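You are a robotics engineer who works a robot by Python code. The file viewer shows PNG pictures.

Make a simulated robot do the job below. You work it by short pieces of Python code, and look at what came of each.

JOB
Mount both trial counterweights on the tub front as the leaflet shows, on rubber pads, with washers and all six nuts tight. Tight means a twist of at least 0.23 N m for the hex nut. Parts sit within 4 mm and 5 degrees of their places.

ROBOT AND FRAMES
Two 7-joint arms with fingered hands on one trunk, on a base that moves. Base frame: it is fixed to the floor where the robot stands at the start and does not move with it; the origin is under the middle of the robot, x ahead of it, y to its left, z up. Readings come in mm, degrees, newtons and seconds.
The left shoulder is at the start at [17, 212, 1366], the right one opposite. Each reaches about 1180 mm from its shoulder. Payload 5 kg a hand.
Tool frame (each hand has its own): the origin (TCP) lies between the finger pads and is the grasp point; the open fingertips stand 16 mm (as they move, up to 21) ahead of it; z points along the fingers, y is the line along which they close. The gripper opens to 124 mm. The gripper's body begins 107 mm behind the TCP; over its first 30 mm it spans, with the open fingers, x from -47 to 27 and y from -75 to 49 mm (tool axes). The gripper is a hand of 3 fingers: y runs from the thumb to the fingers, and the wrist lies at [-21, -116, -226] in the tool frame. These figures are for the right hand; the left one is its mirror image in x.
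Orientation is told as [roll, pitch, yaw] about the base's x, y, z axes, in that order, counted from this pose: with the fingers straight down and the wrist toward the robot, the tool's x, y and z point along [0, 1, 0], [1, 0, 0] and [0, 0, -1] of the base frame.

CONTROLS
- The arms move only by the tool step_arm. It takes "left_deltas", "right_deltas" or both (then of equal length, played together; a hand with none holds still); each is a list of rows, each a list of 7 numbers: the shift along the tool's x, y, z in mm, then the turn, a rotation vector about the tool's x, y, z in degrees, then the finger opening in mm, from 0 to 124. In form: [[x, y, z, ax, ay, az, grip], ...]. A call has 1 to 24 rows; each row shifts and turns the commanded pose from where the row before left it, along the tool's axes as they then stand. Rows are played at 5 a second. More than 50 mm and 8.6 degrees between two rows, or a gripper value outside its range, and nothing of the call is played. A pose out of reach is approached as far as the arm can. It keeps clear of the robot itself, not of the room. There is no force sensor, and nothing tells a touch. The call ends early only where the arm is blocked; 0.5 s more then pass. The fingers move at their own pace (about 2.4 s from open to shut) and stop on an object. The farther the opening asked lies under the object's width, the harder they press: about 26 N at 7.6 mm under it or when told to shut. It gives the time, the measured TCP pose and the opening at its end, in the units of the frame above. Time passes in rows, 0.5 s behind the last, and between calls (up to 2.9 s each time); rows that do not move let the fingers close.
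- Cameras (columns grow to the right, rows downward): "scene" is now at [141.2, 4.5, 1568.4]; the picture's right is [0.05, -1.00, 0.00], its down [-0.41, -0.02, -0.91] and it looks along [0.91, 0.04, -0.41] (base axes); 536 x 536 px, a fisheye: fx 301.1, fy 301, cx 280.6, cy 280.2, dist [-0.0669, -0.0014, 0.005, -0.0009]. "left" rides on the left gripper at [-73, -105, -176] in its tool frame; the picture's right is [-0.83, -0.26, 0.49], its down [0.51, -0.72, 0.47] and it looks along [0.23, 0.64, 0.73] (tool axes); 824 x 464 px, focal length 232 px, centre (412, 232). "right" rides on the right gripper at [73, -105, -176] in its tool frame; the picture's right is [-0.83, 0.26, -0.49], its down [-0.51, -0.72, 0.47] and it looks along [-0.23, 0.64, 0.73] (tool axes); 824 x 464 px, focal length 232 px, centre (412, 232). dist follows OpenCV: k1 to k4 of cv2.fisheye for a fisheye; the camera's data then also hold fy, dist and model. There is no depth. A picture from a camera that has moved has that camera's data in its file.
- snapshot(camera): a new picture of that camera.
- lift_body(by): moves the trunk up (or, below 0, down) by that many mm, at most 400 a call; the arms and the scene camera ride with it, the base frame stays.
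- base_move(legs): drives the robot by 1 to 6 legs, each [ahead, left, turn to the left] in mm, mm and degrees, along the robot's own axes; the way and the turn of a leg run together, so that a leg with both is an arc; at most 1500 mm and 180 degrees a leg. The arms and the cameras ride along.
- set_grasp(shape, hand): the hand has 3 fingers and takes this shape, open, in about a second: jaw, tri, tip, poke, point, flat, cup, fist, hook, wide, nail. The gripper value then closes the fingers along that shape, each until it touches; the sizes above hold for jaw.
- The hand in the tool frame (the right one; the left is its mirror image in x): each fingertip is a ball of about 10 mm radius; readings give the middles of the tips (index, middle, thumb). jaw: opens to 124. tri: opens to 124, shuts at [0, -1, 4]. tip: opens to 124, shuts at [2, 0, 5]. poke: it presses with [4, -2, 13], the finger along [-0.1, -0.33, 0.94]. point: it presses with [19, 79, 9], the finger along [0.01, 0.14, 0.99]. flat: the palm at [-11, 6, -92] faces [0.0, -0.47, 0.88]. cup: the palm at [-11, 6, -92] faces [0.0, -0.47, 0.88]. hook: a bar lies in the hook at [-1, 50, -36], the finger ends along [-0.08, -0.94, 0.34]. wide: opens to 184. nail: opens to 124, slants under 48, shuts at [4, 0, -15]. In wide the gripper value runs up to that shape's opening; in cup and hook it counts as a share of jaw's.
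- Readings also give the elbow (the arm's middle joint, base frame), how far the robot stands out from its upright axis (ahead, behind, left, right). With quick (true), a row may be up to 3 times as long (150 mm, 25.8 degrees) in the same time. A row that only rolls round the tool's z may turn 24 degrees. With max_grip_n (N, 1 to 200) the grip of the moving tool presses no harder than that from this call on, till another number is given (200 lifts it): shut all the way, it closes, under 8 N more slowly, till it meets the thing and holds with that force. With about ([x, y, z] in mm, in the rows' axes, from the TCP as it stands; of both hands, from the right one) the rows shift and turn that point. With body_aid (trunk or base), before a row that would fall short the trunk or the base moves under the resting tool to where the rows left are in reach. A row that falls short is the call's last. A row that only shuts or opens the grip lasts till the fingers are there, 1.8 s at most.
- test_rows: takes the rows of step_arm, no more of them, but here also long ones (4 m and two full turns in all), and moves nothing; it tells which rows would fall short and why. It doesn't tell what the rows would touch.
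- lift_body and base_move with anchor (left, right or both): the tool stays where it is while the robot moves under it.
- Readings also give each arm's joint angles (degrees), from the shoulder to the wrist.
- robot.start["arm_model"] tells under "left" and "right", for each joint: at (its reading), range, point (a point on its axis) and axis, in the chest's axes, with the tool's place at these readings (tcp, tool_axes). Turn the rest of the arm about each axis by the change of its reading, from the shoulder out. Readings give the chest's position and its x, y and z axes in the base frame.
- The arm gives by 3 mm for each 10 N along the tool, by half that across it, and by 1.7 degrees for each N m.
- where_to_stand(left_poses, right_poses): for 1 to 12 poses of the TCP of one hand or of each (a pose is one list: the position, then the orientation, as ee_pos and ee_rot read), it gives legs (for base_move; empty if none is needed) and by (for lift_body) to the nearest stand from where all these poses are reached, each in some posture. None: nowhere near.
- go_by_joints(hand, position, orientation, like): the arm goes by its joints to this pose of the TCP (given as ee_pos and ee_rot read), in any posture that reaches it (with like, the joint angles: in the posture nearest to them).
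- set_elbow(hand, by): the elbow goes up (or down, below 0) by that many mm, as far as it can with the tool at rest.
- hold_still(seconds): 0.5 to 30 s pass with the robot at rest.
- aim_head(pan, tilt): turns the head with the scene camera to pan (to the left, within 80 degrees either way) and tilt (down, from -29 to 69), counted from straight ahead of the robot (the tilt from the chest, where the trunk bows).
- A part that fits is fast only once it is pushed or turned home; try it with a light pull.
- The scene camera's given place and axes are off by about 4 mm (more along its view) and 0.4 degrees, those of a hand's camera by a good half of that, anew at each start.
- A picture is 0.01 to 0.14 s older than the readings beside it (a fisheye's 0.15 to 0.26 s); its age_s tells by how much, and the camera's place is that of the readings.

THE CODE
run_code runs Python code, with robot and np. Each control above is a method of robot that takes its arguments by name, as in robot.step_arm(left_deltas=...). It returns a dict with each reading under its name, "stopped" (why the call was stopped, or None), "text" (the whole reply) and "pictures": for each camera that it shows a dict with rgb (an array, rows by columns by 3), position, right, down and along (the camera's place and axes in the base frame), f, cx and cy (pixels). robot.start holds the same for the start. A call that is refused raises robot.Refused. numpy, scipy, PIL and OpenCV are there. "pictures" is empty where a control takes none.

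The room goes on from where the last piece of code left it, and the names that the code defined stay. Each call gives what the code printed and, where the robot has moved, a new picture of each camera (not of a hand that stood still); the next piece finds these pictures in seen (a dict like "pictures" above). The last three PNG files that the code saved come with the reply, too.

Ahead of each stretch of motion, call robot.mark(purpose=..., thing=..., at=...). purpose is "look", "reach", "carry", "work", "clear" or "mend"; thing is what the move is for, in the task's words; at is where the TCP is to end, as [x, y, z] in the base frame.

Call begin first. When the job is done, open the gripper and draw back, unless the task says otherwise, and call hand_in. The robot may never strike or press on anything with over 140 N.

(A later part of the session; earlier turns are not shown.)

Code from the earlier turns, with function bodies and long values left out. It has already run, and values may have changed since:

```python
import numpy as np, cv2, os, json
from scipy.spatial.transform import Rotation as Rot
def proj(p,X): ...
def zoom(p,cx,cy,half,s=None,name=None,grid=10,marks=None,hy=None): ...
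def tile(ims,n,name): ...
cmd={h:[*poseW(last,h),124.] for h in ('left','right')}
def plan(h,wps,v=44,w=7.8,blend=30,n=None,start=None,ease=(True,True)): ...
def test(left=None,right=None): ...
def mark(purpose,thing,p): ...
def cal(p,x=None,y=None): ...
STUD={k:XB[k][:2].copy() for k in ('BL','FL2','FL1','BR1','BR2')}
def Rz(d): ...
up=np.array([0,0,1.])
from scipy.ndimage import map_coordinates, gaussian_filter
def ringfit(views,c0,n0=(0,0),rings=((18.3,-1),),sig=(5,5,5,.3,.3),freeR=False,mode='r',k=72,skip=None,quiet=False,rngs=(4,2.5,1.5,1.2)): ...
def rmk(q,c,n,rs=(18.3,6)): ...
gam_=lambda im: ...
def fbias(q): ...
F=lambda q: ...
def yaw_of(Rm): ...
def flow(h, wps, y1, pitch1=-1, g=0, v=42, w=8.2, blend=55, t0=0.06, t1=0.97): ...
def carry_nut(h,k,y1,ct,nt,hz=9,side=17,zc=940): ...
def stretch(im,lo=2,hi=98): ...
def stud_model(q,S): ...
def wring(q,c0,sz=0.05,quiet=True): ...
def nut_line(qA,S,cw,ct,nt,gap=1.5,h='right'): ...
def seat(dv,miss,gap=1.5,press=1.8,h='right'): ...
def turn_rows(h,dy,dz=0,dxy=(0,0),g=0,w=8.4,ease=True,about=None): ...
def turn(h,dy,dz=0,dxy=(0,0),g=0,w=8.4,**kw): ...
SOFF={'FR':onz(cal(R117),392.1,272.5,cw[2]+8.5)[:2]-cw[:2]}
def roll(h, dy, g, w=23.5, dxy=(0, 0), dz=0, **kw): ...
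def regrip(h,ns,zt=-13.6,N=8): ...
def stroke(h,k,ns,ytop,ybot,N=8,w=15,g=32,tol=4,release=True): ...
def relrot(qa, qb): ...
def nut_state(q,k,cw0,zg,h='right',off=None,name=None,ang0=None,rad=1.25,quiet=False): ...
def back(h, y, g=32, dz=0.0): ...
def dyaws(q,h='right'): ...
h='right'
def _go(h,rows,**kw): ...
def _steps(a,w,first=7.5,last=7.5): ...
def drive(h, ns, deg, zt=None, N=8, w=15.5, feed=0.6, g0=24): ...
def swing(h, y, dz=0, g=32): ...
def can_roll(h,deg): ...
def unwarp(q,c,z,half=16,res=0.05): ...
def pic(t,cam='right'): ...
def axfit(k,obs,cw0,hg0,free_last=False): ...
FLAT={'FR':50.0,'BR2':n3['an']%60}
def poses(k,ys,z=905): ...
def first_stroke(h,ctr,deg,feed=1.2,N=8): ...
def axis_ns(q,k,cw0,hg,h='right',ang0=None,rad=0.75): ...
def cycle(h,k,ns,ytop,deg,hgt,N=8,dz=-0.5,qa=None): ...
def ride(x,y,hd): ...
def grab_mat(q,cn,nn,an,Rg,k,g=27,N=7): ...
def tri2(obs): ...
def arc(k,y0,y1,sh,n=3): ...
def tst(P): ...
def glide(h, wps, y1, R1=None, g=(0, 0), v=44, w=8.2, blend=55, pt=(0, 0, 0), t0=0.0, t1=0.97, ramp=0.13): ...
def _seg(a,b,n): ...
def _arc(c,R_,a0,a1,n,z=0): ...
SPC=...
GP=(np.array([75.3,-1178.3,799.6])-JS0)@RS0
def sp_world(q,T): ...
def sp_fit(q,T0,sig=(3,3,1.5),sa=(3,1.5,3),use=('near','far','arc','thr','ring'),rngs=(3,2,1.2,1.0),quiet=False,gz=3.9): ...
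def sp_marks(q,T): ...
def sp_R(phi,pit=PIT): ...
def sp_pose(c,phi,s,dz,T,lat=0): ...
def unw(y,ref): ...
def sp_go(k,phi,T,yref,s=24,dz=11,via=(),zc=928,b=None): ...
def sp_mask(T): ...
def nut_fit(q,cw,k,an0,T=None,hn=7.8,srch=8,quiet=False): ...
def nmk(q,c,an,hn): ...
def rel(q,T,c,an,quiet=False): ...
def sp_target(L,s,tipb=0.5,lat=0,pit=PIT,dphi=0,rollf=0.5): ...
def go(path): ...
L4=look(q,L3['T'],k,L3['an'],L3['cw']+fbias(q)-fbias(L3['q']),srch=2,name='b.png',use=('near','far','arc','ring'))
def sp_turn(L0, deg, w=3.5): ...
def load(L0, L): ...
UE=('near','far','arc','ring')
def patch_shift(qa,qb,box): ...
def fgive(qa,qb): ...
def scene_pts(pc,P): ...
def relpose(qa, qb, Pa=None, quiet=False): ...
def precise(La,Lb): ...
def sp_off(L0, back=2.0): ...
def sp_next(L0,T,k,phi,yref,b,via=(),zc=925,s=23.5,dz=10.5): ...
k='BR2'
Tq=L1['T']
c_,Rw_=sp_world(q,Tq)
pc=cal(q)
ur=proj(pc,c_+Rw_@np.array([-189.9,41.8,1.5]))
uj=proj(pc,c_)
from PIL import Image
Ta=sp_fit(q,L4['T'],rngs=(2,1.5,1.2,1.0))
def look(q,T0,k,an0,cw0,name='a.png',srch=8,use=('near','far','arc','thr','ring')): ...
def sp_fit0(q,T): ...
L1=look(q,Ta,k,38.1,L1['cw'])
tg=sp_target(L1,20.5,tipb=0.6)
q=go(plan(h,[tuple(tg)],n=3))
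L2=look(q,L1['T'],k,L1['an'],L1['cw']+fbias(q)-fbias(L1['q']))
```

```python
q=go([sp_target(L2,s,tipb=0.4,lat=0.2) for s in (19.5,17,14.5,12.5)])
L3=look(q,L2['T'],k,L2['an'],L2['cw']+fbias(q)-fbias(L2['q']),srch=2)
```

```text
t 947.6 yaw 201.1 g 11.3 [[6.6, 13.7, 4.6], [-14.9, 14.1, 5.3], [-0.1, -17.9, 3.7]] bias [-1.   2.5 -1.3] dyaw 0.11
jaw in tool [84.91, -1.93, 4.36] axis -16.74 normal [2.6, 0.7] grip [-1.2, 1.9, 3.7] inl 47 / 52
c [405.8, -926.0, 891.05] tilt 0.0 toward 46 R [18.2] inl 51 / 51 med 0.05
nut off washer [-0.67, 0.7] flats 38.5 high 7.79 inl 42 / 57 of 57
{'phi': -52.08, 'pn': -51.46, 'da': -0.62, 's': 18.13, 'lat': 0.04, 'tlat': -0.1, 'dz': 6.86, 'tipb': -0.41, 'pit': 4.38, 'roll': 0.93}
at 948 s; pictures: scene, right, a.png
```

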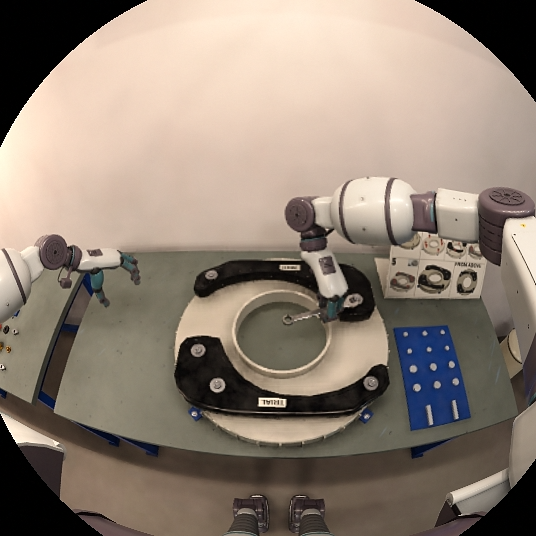

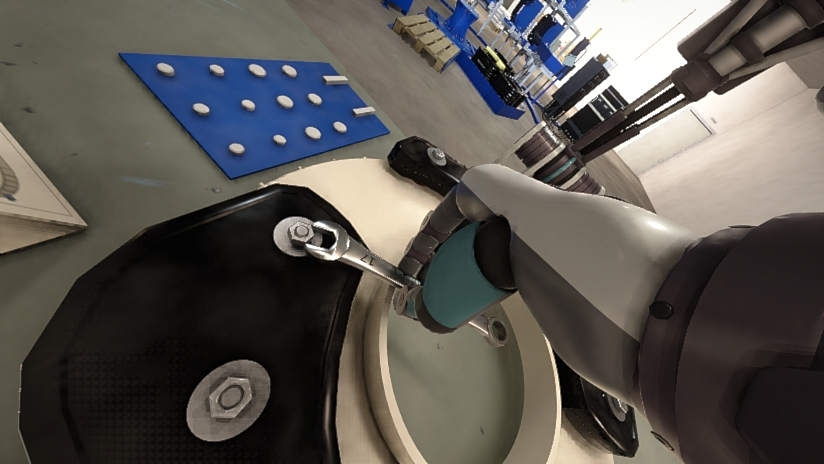

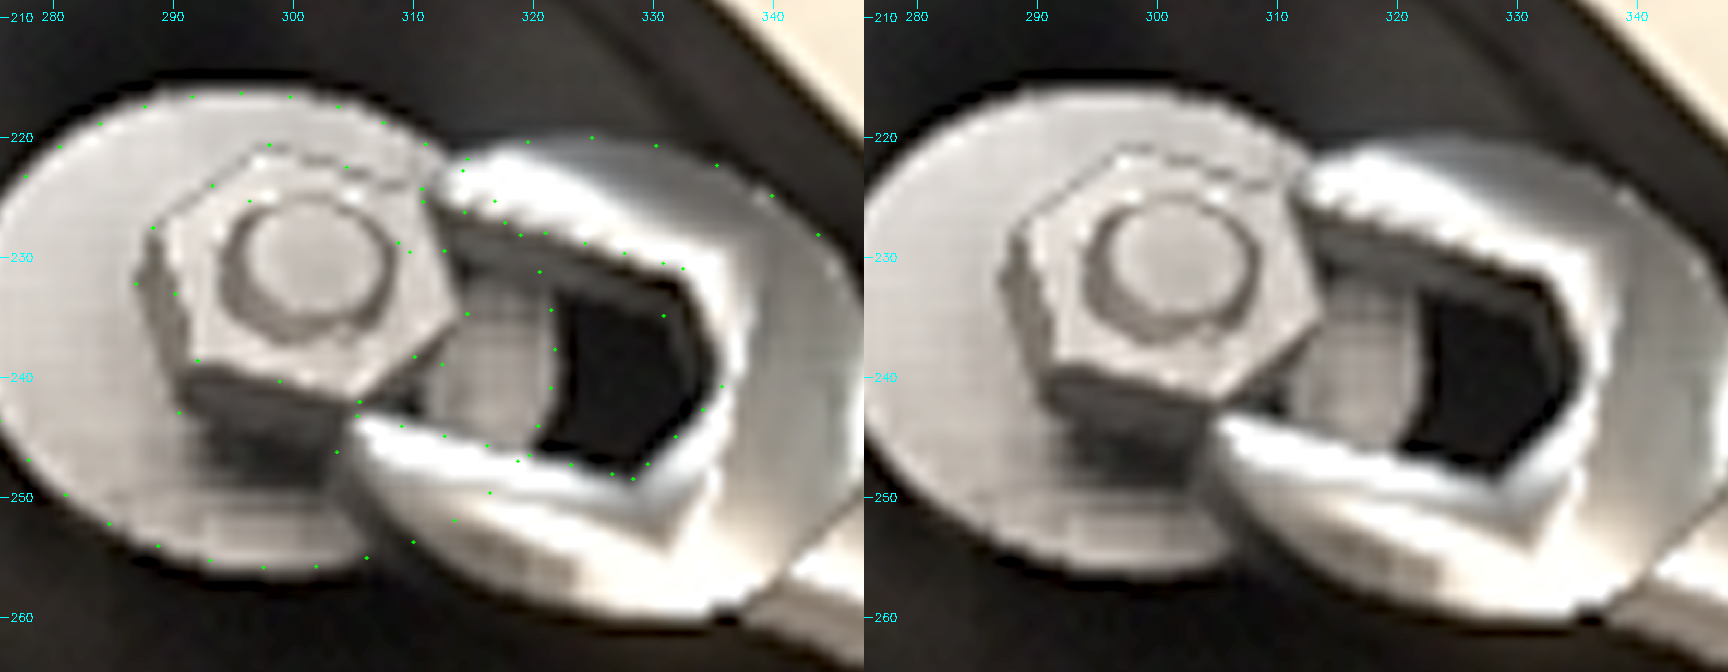

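```python
tg=sp_target(L2,18.9,tipb=0.6,lat=0.65); mark('mend','hex nut',tg[0])
q=go([sp_target(L2,16.5,tipb=0.5,lat=0.45),tg])
L3=look(q,L2['T'],k,L2['an'],L2['cw']+fbias(q)-fbias(L2['q']),srch=2)
```

```text
t 948.5 yaw 201.1 g 11.3 [[6.6, 13.7, 4.6], [-14.3, 14.0, 5.0], [-0.1, -17.6, 2.3]] bias [-0.1 -1.8 -1.4] dyaw -0.01
jaw in tool [85.64, -3.14, 4.27] axis -17.12 normal [2.5, 0.5] grip [-0.4, 1.3, 3.8] inl 49 / 52
c [405.06, -926.08, 890.92] tilt 0.0 toward 45 R [18.2] inl 54 / 54 med 0.06
nut off washer [-0.67, 0.5] flats 38.8 high 8.11 inl 55 / 61 of 61
{'phi': -51.82, 'pn': -51.17, 'da': -0.65, 's': 19.32, 'lat': 0.28, 'tlat': 0.14, 'dz': 7.47, 'tipb': 0.27, 'pit': 4.07, 'roll': 0.68}
at 949 s; pictures: scene, a.png
```

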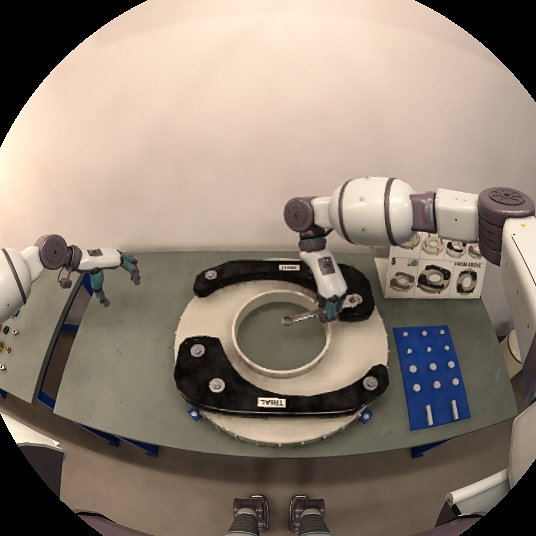

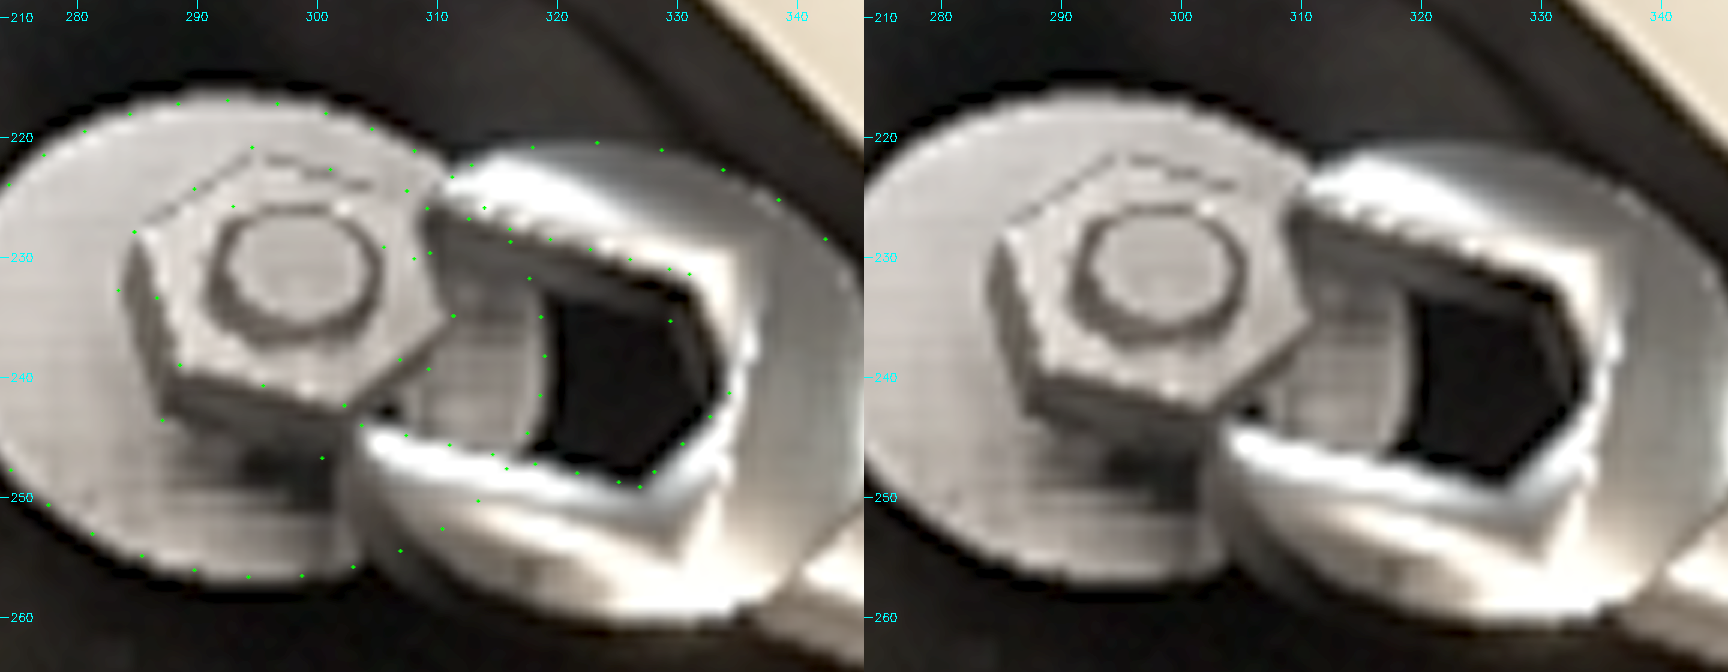

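```python
mark('work','hex nut',sp_target(L3,1.5)[0])
q=go([sp_target(L3,s,tipb=0.5,lat=0.4,dphi=-0.3) for s in (18.6,17.3,15.8,14.3)])
L3b=look(q,L3['T'],k,L3['an'],L3['cw']+fbias(q)-fbias(L3['q']),srch=2)
```

```text
t 949.7 yaw 201.5 g 11.2 [[7.9, 14.2, 4.9], [-15.5, 14.1, 5.3], [-0.2, -17.6, 2.7]] bias [-1.4  1.6 -1.9] dyaw -0.41
jaw in tool [85.18, -2.03, 4.47] axis -17.56 normal [2.7, 0.7] grip [-0.9, 3.0, 3.7] inl 48 / 52
c [405.01, -925.8, 890.46] tilt 0.0 toward 42 R [18.2] inl 51 / 51 med 0.07
nut off washer [-0.68, 0.83] flats 37.1 high 7.97 inl 46 / 55 of 56
{'phi': -51.43, 'pn': -52.9, 'da': 1.47, 's': 18.17, 'lat': -0.87, 'tlat': -0.54, 'dz': 7.78, 'tipb': 0.61, 'pit': 3.96, 'roll': 0.6}
at 950 s; pictures: scene, a.png
```

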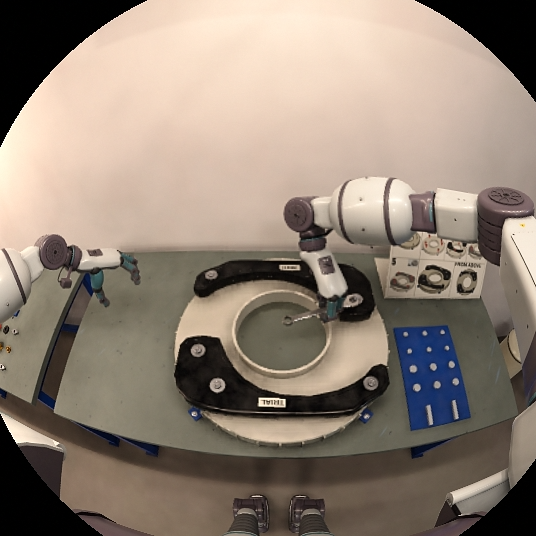

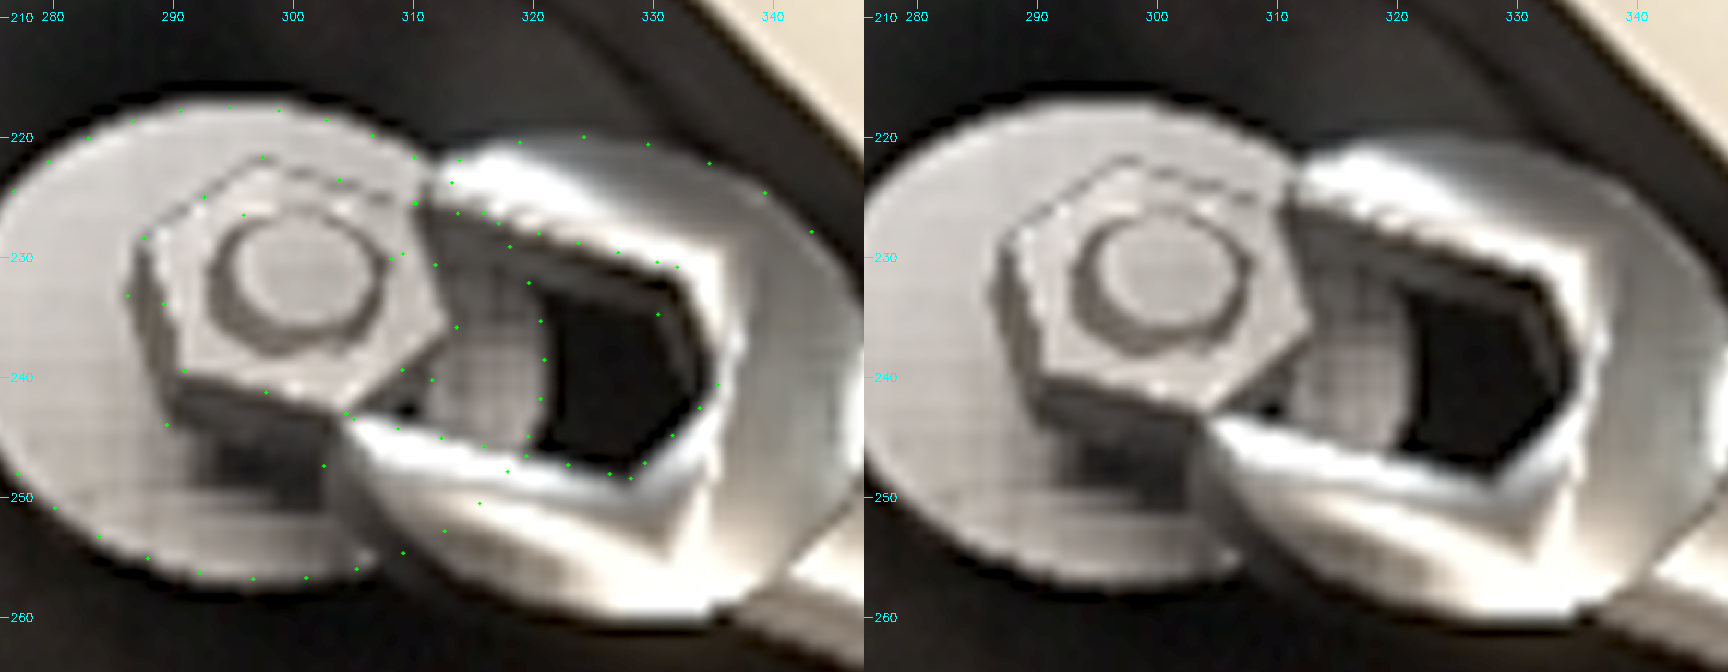

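```python
def sp_rel(L,ds,dl,dr=0,dz=0,base=None):
    # from the commanded pose: forward ds, sideways dl, turn dr about the jaw's mouth
    p0,R_0=(base or cmd[h])[:2]; u,v=Rz(L['pn'])[:,0],Rz(L['pn'])[:,1]; T_=L['T']; m=p0+R_0@(T_[0]+T_[1]@[12.9,0,0])
    return [m+Rz(dr)@(p0-m)+ds*u+dl*v+[0,0,dz],Rz(dr)@R_0,0]
q=go([sp_rel(L3b,-2.0,0.6,0.5),sp_rel(L3b,-2.6,1.3,1.0),sp_rel(L3b,-2.4,2.0,1.0),sp_rel(L3b,-1.5,2.3,1.0)])
L3c=look(q,L3b['T'],k,L3['an'],L3['cw']+[0,0,fbias(q)[2]-fbias(L3['q'])[2]],srch=2)
```

```text
t 950.8 yaw 202.5 g 11.1 [[8.5, 14.3, 4.9], [-15.6, 13.8, 4.2], [0.2, -18.0, 3.4]] bias [-1.1  0.1 -1.5] dyaw -0.4
jaw in tool [86.01, -0.75, 4.21] axis -16.93 normal [2.4, 0.9] grip [-0.1, 3.4, 3.9] inl 47 / 53
c [405.3, -926.0, 890.79] tilt 0.0 toward 46 R [18.2] inl 51 / 51 med 0.07
nut off washer [-0.68, 0.47] flats 36.7 high 8.12 inl 53 / 55 of 56
{'phi': -51.05, 'pn': -53.28, 'da': 2.23, 's': 18.44, 'lat': -0.92, 'tlat': -0.41, 'dz': 7.63, 'tipb': 0.47, 'pit': 3.91, 'roll': 0.7}
at 951 s; pictures: scene, a.png
```

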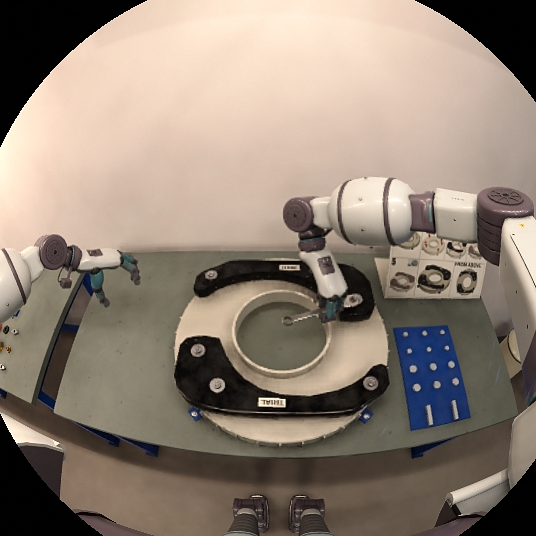

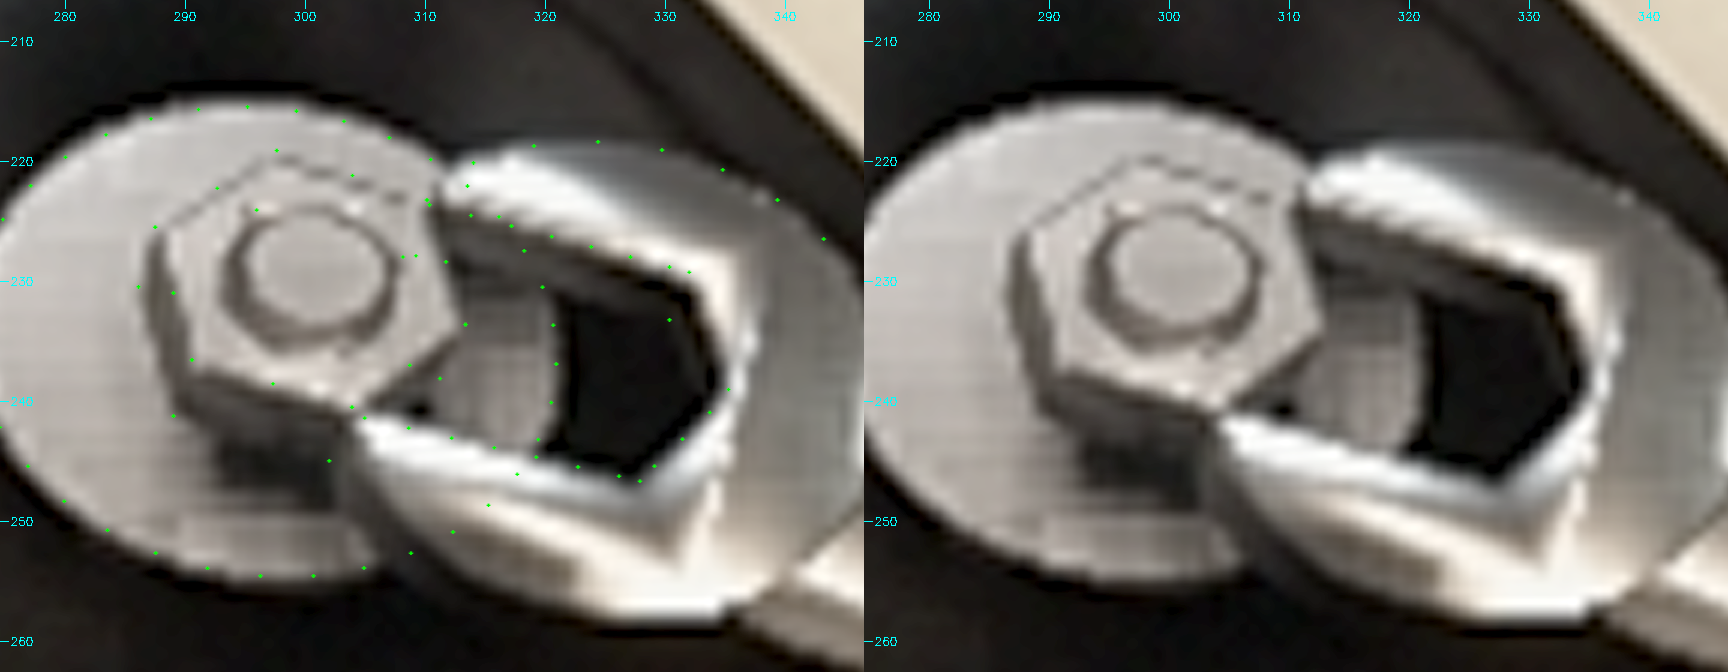

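```python
q=go([sp_rel(L3c,-0.2,-1.4,-1.0),sp_rel(L3c,-0.2,-2.6,-2.0),sp_rel(L3c,0,-3.4,-2.5),sp_rel(L3c,0.3,-4.2,-2.5)])
L3d=look(q,L3c['T'],k,L3['an'],L3['cw']+[0,0,fbias(q)[2]-fbias(L3['q'])[2]],srch=2)
```

```text
t 952.1 yaw 200.0 g 11.1 [[8.5, 14.3, 4.9], [-15.8, 14.5, 4.3], [0.2, -18.0, 3.4]] bias [-0.6 -2.8 -1.9] dyaw 0.09
jaw in tool [85.55, -0.87, 5.08] axis -18.27 normal [3.3, 4.2] grip [-0.4, 5.1, 3.8] inl 21 / 41
c [405.17, -926.7, 890.4] tilt 0.0 toward 45 R [18.2] inl 50 / 50 med 0.08
nut off washer [-0.61, 0.95] flats 37.9 high 7.68 inl 42 / 48 of 48
{'phi': -51.71, 'pn': -52.15, 'da': 0.44, 's': 15.95, 'lat': -4.4, 'tlat': -4.3, 'dz': 7.14, 'tipb': 0.11, 'pit': 3.4, 'roll': 4.22}
at 952 s; pictures: scene, right, a.png
```

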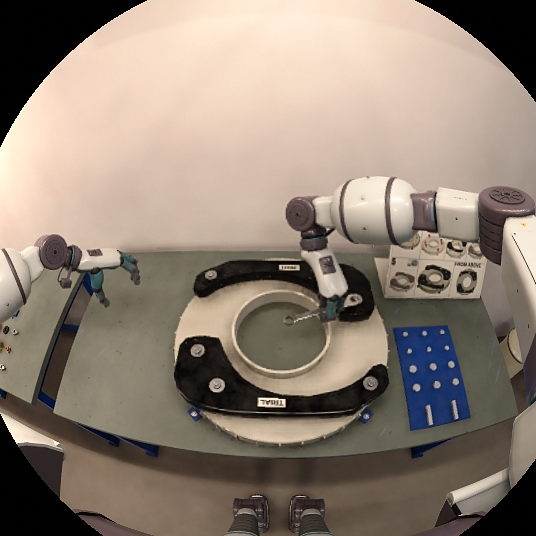

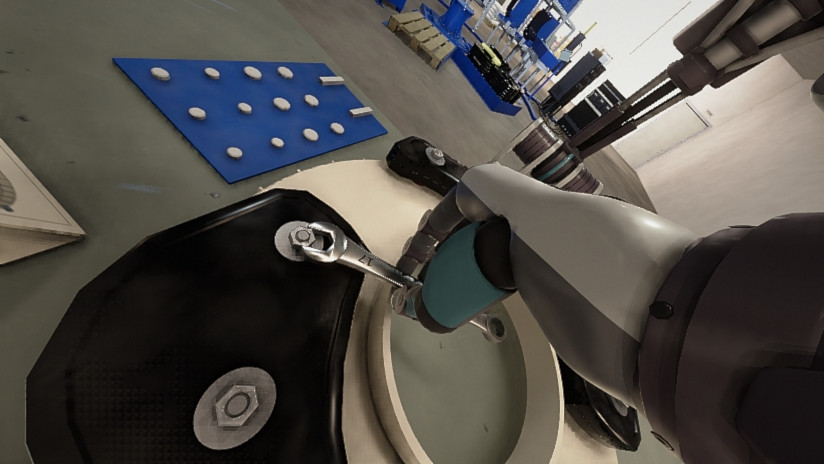

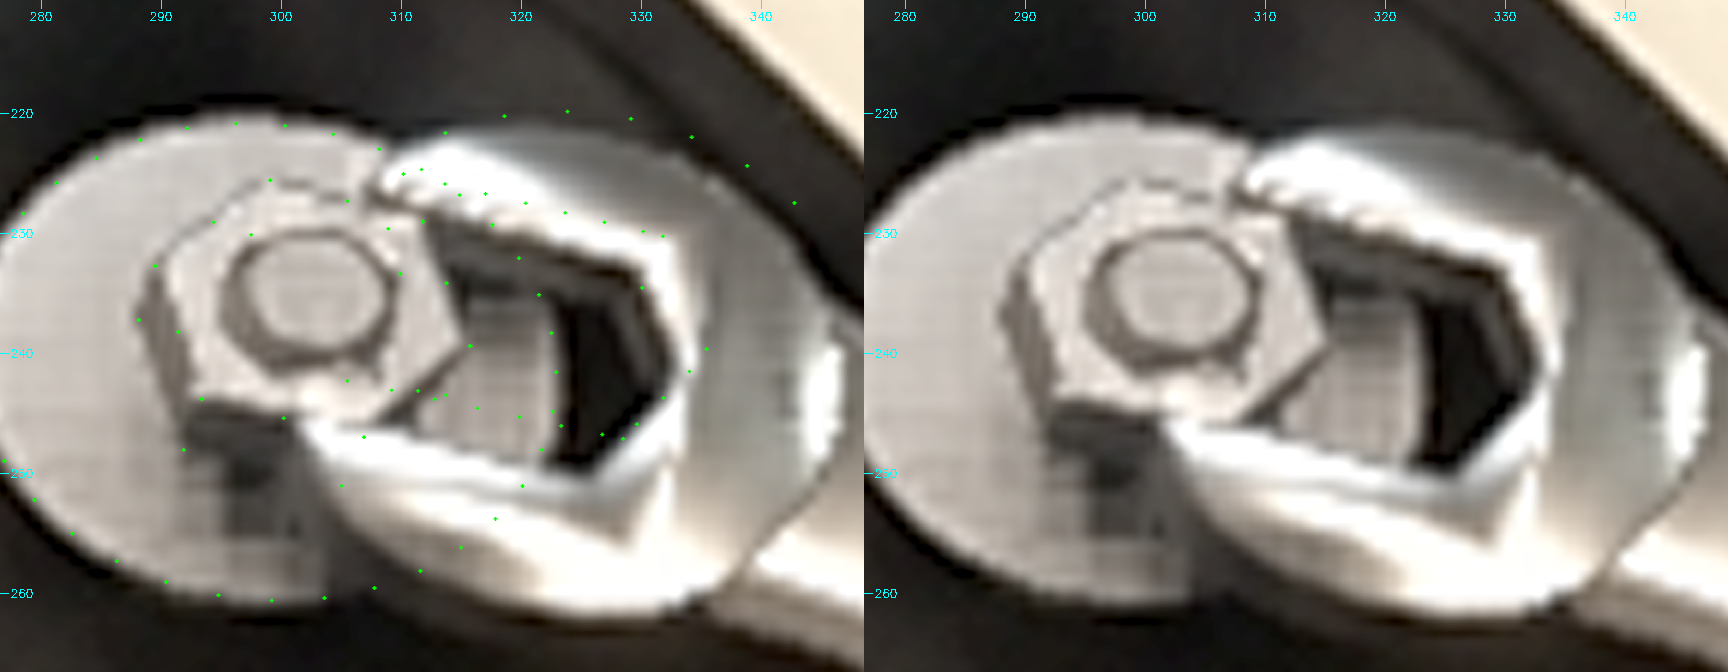

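```python
Tn=sp_fit(q,Ta,rngs=(3,2,1.2,1.0),use=('near','far','arc','thr'),sa=(1,1,2))
L3d=look(q,Tn,k,L3['an'],L3d['cw'],srch=2)
```

```text
jaw in tool [86.18, -5.18, 3.62] axis -16.41 normal [1.9, -0.4] grip [0.1, -1.8, 3.9] inl 40 / 42
jaw in tool [86.22, -5.28, 3.52] axis -16.41 normal [1.8, -0.9] grip [0.1, -1.8, 3.9] inl 41 / 43
c [405.14, -926.68, 890.4] tilt 0.0 toward 40 R [18.2] inl 49 / 49 med 0.09
nut off washer [-0.59, 0.76] flats 38.9 high 7.73 inl 36 / 46 of 46
{'phi': -53.58, 'pn': -51.07, 'da': -2.51, 's': 14.05, 'lat': -0.0, 'tlat': -0.57, 'dz': 8.59, 'tipb': 1.49, 'pit': 3.61, 'roll': -1.17}
at 952 s; pictures: a.png
```

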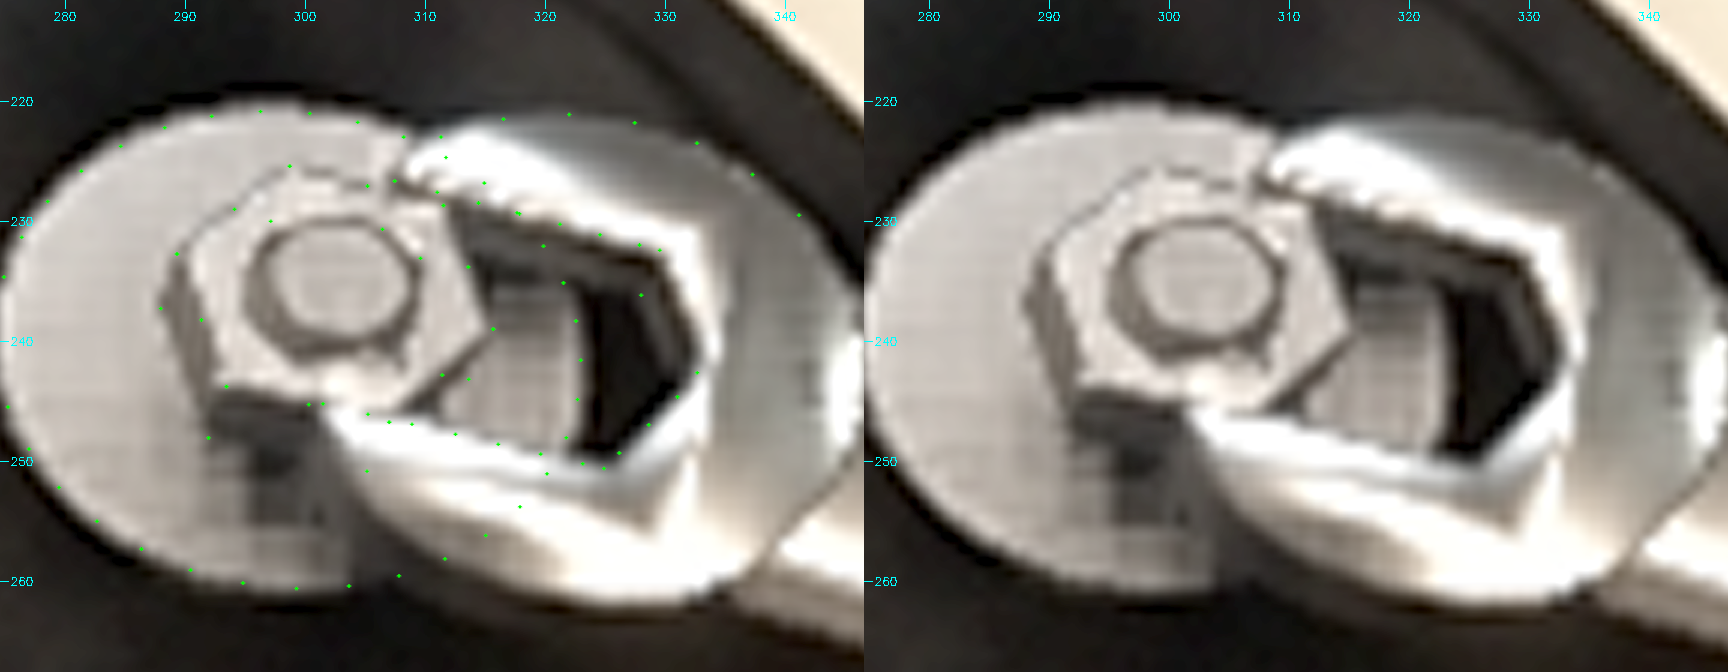

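```python
q=go([sp_target(L3d,s,tipb=tb,lat=-0.3,dphi=dp) for s,tb,dp in ((12,1.1,-1.2),(8.5,0.8,-0.5),(4.8,0.7,-0.5),(2.4,0.7,-0.5),(1.5,0.7,-0.5))])
L4=look(q,L3d['T'],k,L3['an'],L3d['cw']+fbias(q)-fbias(L3d['q']),srch=2,use=UE)
```

```text
t 953.4 yaw 202.0 g 11.1 [[8.5, 14.3, 4.9], [-15.8, 14.5, 4.3], [0.2, -18.0, 3.4]] bias [ 0.4 -2.2 -2.4] dyaw 0.05
jaw in tool [86.38, -5.12, 2.06] axis -16.12 normal [0.5, -0.7] grip [0.3, -2.1, 4.4] inl 45 / 46
c [405.64, -926.2, 889.98] tilt 0.0 toward 57 R [18.2] inl 25 / 25 med 0.08
nut off washer [-0.81, 0.77] flats 40.1 high 7.92 inl 12 / 13 of 13
{'phi': -51.87, 'pn': -49.93, 'da': -1.94, 's': 1.02, 'lat': 0.17, 'tlat': -0.27, 'dz': 9.4, 'tipb': 2.51, 'pit': 2.63, 'roll': -0.75}
at 953 s; pictures: scene, right, a.png
```

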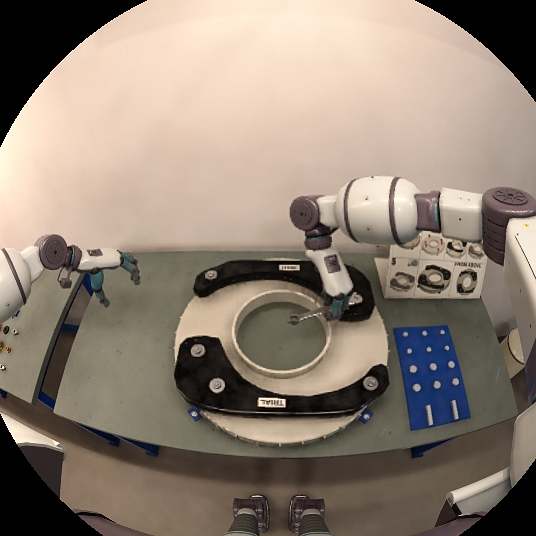

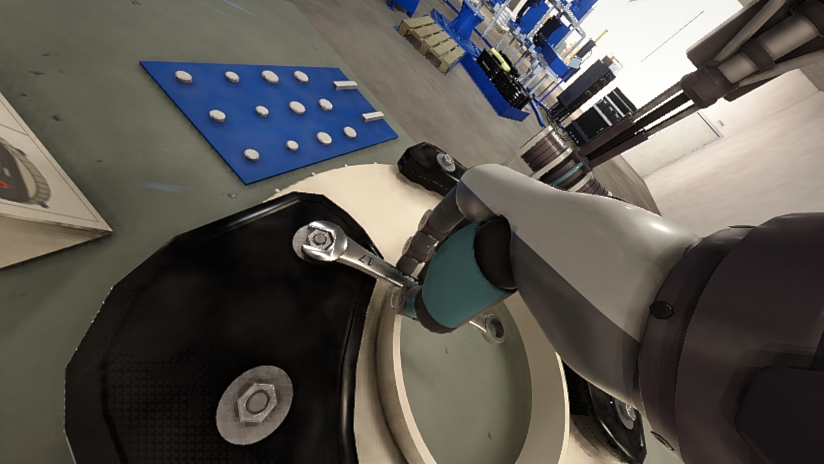

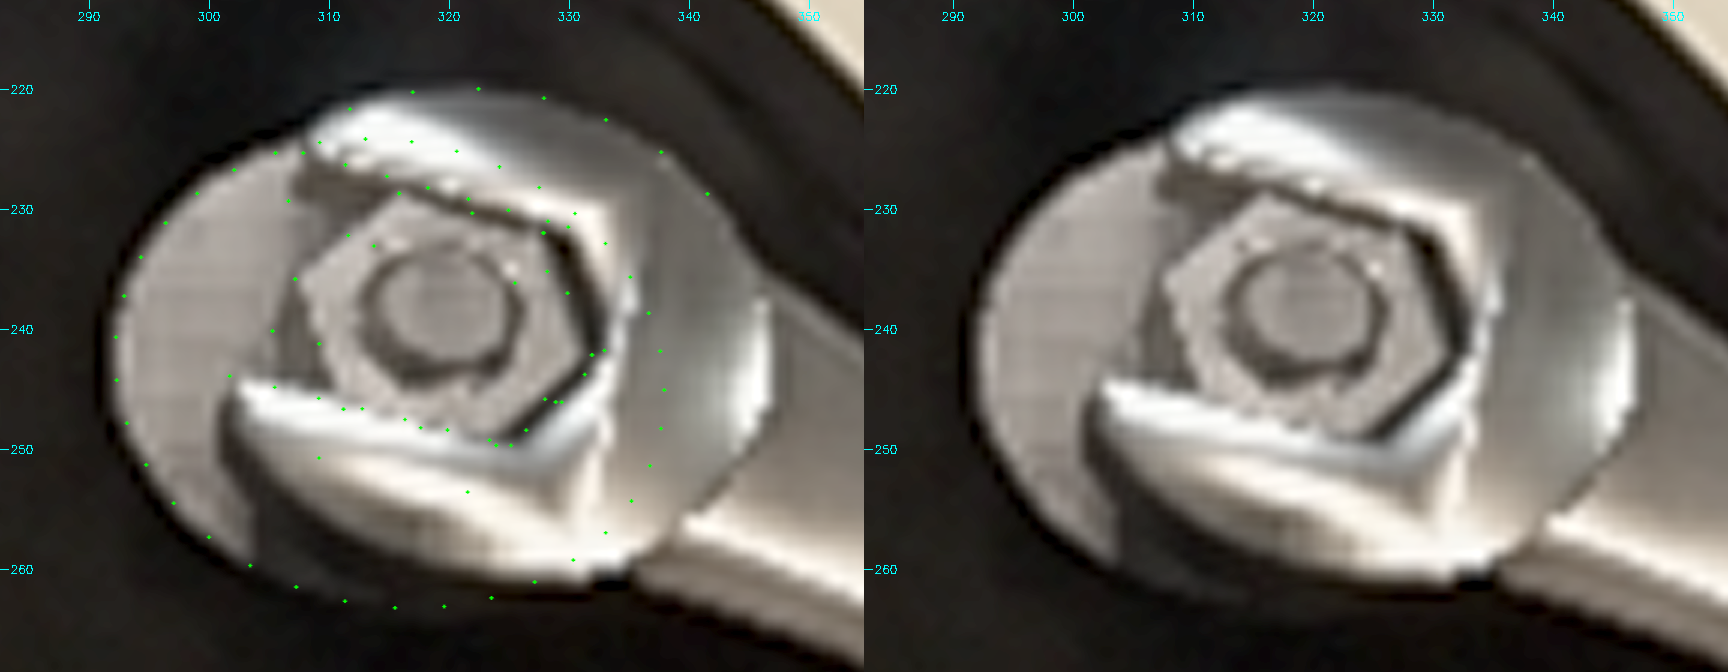

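```python
P=sp_turn(L4,28); mark('work','hex nut',P[-1][0]); test(right=P)
q=go(P)
L6=look(q,L4['T'],k,38.5-26,L4['cw']+fbias(q)-fbias(L4['q']),srch=4,use=UE); load(L4,L6)
```

```text
8 rows: every row is in reach
right fingertips at the last pose, as now bent (base frame): [[1400.0, -484.0, 900.0], [1385.0, -464.0, 901.0], [1422.0, -459.0, 902.0]]
t 955.5 yaw 174.0 g 11.2 [[8.5, 14.3, 4.9], [-15.8, 14.5, 4.3], [0.4, -16.9, 3.9]] bias [-1.8 -1.8 -0.5] dyaw -0.25
jaw in tool [89.0, -5.53, 2.75] axis -15.77 normal [1.5, 1.7] grip [2.8, -3.2, 3.7] inl 28 / 45
c [405.36, -925.95, 891.82] tilt 0.0 toward -84 R [18.2] inl 26 / 26 med 0.06
nut off washer [-0.54, 1.04] flats 18.8 high 7.8 inl 9 / 9 of 9
{'phi': -80.54, 'pn': -71.17, 'da': -9.37, 's': -0.81, 'lat': -3.06, 'tlat': -5.16, 'dz': 8.56, 'tipb': 1.59, 'pit': 3.04, 'roll': 1.57}
commanded 28.0 spanner turned 28.7 | hand give (tool) [-0.1  2.3 -1.8] yaw give -0.3 | washer moved in tool [-0.5 -2.9 -0.1] | jaw moved in tool [ 2.6 -0.4  0.7]
at 955 s; pictures: scene, right, a.png
```

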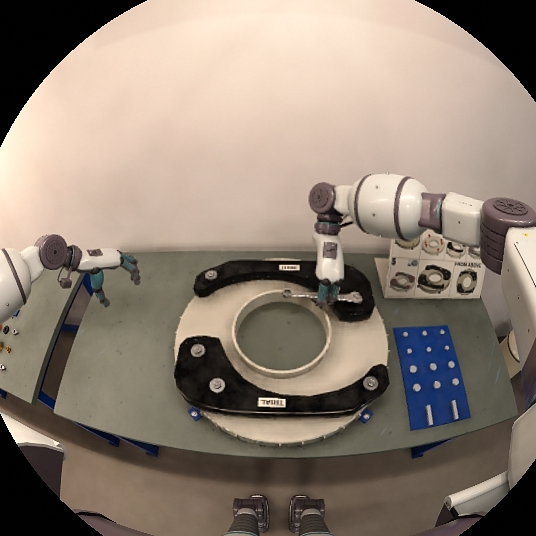

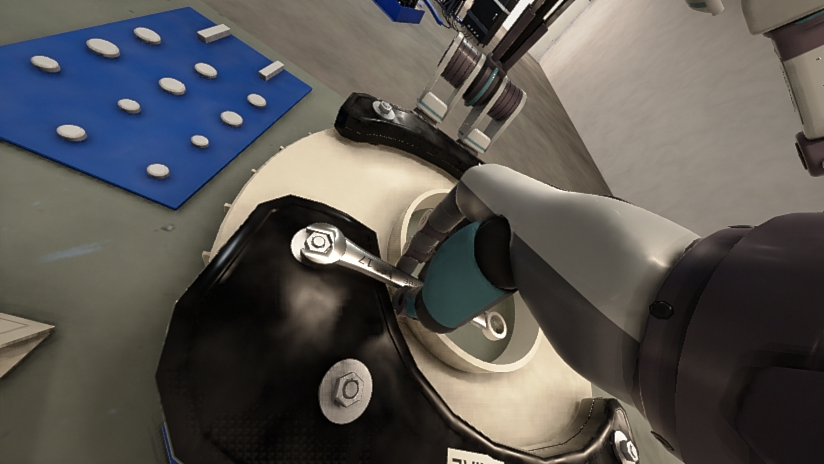

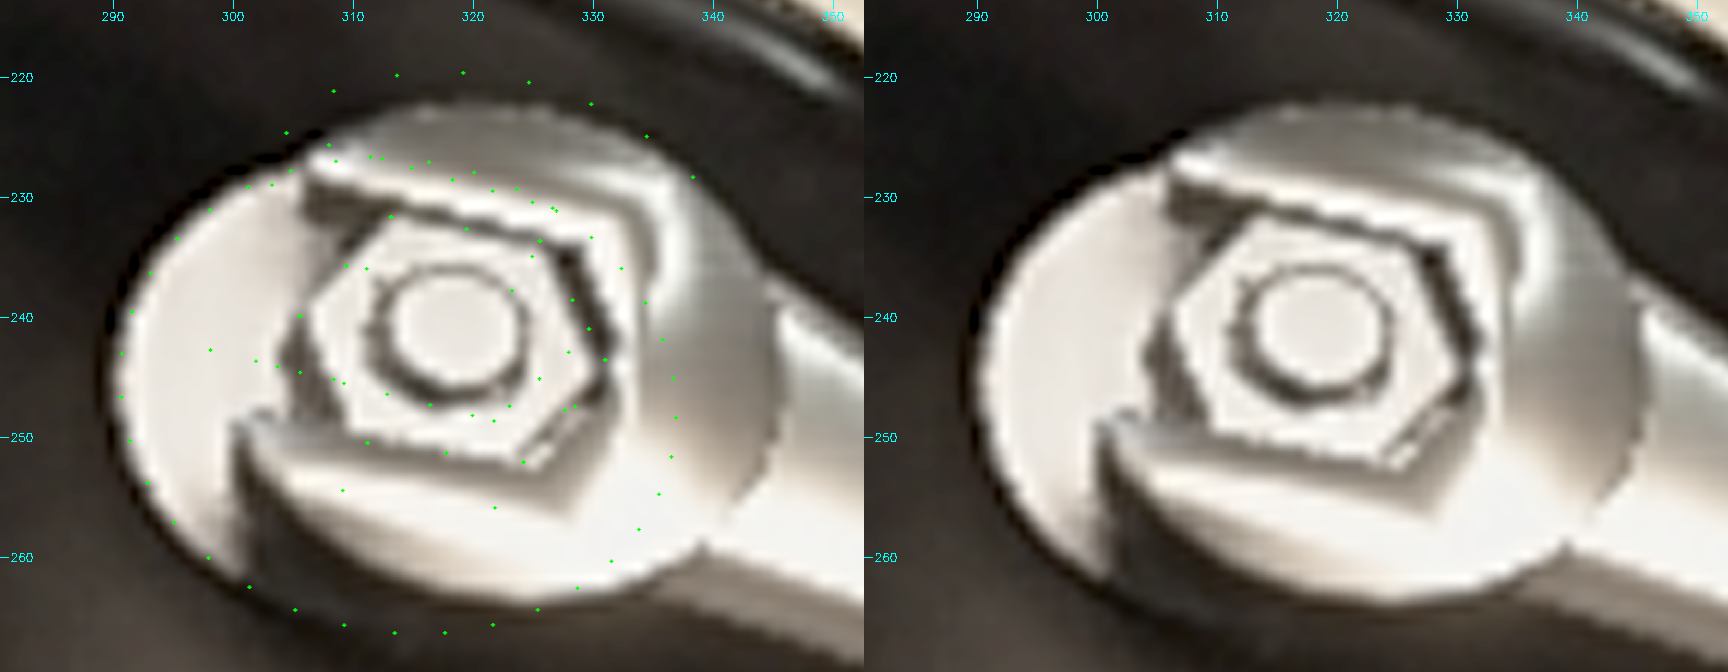

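```python
def sp_find(q,T0,dys=np.arange(-5,5.1,1),dzs=(-1.5,0,1.5),use=('near','far','arc','ring')):
    # coarse search: the spanner turned about the grip, and slid along its shaft
    pc=cal(q); img=np.log(q['rgb'].astype(float).mean(-1)+25)*100; smp=lambda P:map_coordinates(img,P.T[::-1],order=1); g=T0[0]+T0[1]@GP; best=None
    for da in np.arange(-2.4,2.5,0.4):
      for dp in (-1,0,1):
        for dy in np.arange(-3,4.1,0.7):
          for dx in (-1,0,1):
            Q=Rot.from_rotvec([0,dp,da],degrees=True).as_matrix(); Tt=(g+Q@(T0[0]-g)+[dx,dy,0],Q@T0[1]); c,Rw=sp_world(q,Tt); s=0
            for nm in use:
                U=proj(pc,c+SPC[nm]@Rw.T); D=np.gradient(U,axis=0); N=np.c_[D[:,1],-D[:,0]]; N/=np.linalg.norm(N,axis=1)[:,None]; s+=np.sqrt(np.abs((smp(U-N*.6)-smp(U+N*.6)).clip(-50,50).mean()))
            if best is None or s>best[0]: best=(s,Tt,(da,dp,dy,dx))
    print('find',np.round(best[2],1)); return best[1]
Tn=sp_find(q,Ta)
L6=look(q,Tn,k,15,L6['cw'],srch=4,use=UE); load(L4,L6)
```

```text
find [-1.2  1.  -0.9  1. ]
jaw in tool [85.94, -7.99, 1.6] axis -18.17 normal [0.3, -0.7] grip [0.0, -1.9, 4.2] inl 53 / 53
c [405.38, -925.95, 891.82] tilt 0.0 toward -74 R [18.2] inl 24 / 24 med 0.06
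nut off washer [-0.27, 1.08] flats 14.2 high 7.75 inl 12 / 12 of 12
{'phi': -78.14, 'pn': -75.82, 'da': -2.33, 's': 0.94, 'lat': 0.09, 'tlat': -0.43, 'dz': 9.77, 'tipb': 2.9, 'pit': 2.56, 'roll': -0.93}
commanded 28.0 spanner turned 26.3 | hand give (tool) [-0.1  2.3 -1.8] yaw give -0.3 | washer moved in tool [-0.5 -2.9 -0.1] | jaw moved in tool [-0.4 -2.9 -0.5]
at 955 s; pictures: a.png
```

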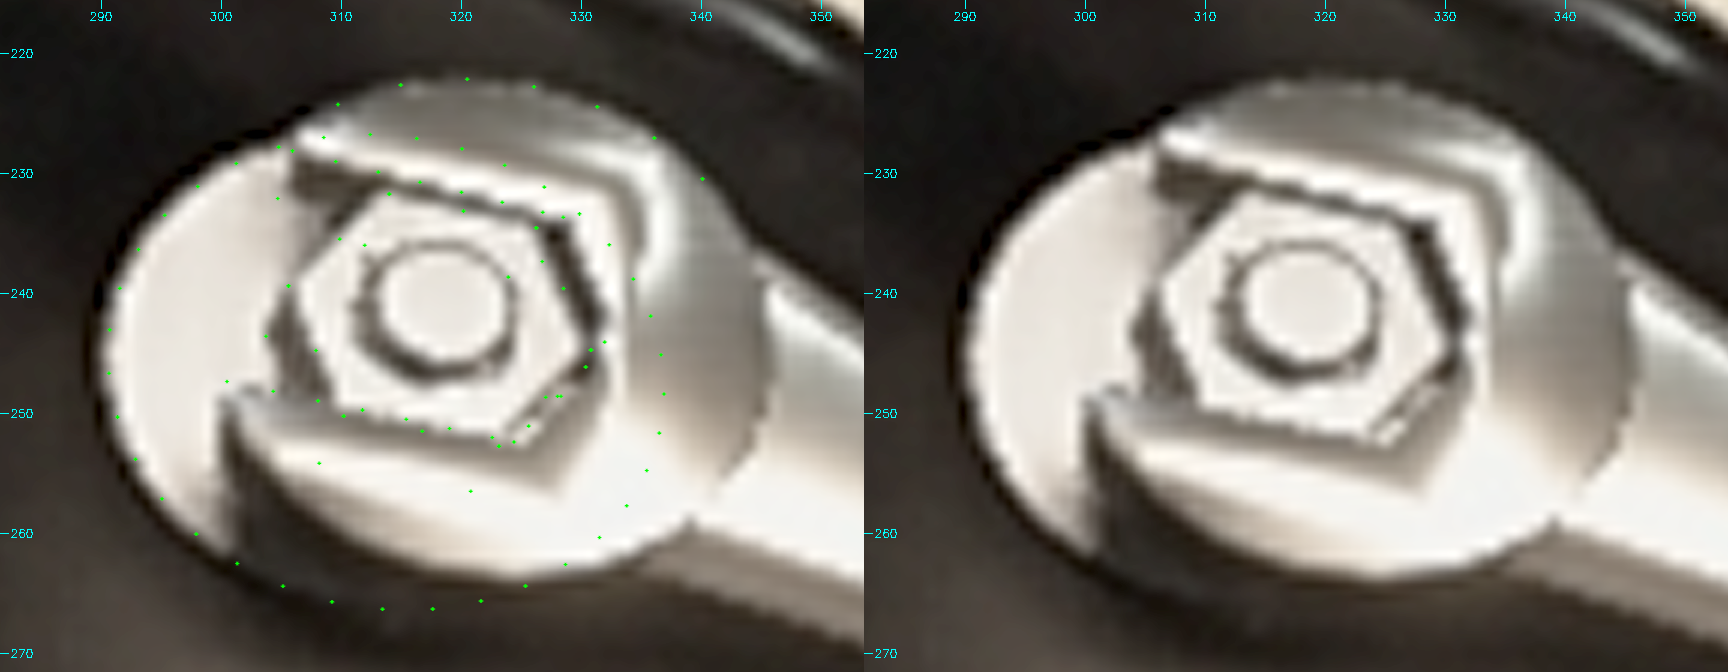

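```python
for Lx in (L1,L2,L3,L3b,L3d):
    cwx=ringfit([Lx['q']],Lx['cw'],rings=((18.2,-1),),sig=(5,5,10,.001,.001),skip=sp_mask(Lx['T']),rngs=(2.5,1.5,1.2),quiet=True)[0]; print(np.round(cwx-Lx['cw'],2),np.round(Lx['cw'],1))
DONE_BR2=(L4,L6); Lprev=dict(L4); Lprev['k']='BR2'; Lprev['T']=Ta
k='BR1'; print(FLAT[k],SOFF[k])
def sp_off(L0,back=4.0):
    P=sp_turn(L0,-back,w=5)[-1]; T_=L0['T']; u=P[1]@T_[1][:,0]; u[2]=0; u/=np.linalg.norm(u)
    return [P,[P[0]-u*5+[0,0,.5],P[1],0],[P[0]-u*13+[0,0,1.5],P[1],0],[P[0]-u*20+[0,0,7],P[1],0]]
q=sp_next(Lprev,Ta,k,305-2,198,np.array([-0.3,-1.5,-1.3]),s=23.0,dz=10.0)
T1=sp_fit0(q,Ta); cw=ringfit([q],[*STUD[k],891.9],rings=((18.2,-1),),sig=(4,4,0.3,.001,.001),skip=sp_mask(T1),rngs=(6,4,2.5,1.5,1.2),quiet=True)[0]
L1=look(q,T1,k,FLAT[k],cw)
print('free depth',np.round(ringfit([q],L1['cw'],rings=((18.2,-1),),sig=(5,5,10,.001,.001),skip=sp_mask(L1['T']),rngs=(2.5,1.5,1.2),quiet=True)[0]-L1['cw'],2))
```

```text
[0.3 0.3 0.8] [ 405.5 -926.2  891.9]
[0.5 0.5 1.2] [ 405.8 -925.3  891.1]
[0.4 0.4 1.2] [ 405.1 -926.1  890.9]
[0.4 0.4 1.1] [ 405.  -925.8  890.5]
[0.6 0.5 1.5] [ 405.1 -926.7  890.4]
35.0 [ 0.  -0.4]
9 rows: every row is in reach
right fingertips at the last pose, as now bent (base frame): [[1393.0, -401.0, 904.0], [1372.0, -388.0, 905.0], [1402.0, -370.0, 906.0]]
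least height over other nuts 99
t 958.7 yaw 196.7 g 10.7 bias [ 0.2 -2.   0.8]
jaw in tool [86.43, -5.62, 1.62] axis -16.47 normal [0.5, 1.8] grip [0.4, -2.2, 4.2] inl 57 / 59
c [495.39, -864.59, 891.85] tilt 0.0 toward 134 R [18.2] inl 54 / 56 med 0.08
nut off washer [-0.46, -0.59] flats 34.7 high 7.71 inl 51 / 70 of 71
{'phi': -57.14, 'pn': -55.28, 'da': -1.86, 's': 21.98, 'lat': 1.83, 'tlat': 1.41, 'dz': 14.1, 'tipb': 7.35, 'pit': 2.02, 'roll': 1.77}
free depth [-0.5 -0.5 -1.3]
at 959 s; pictures: scene, right, a.png
```

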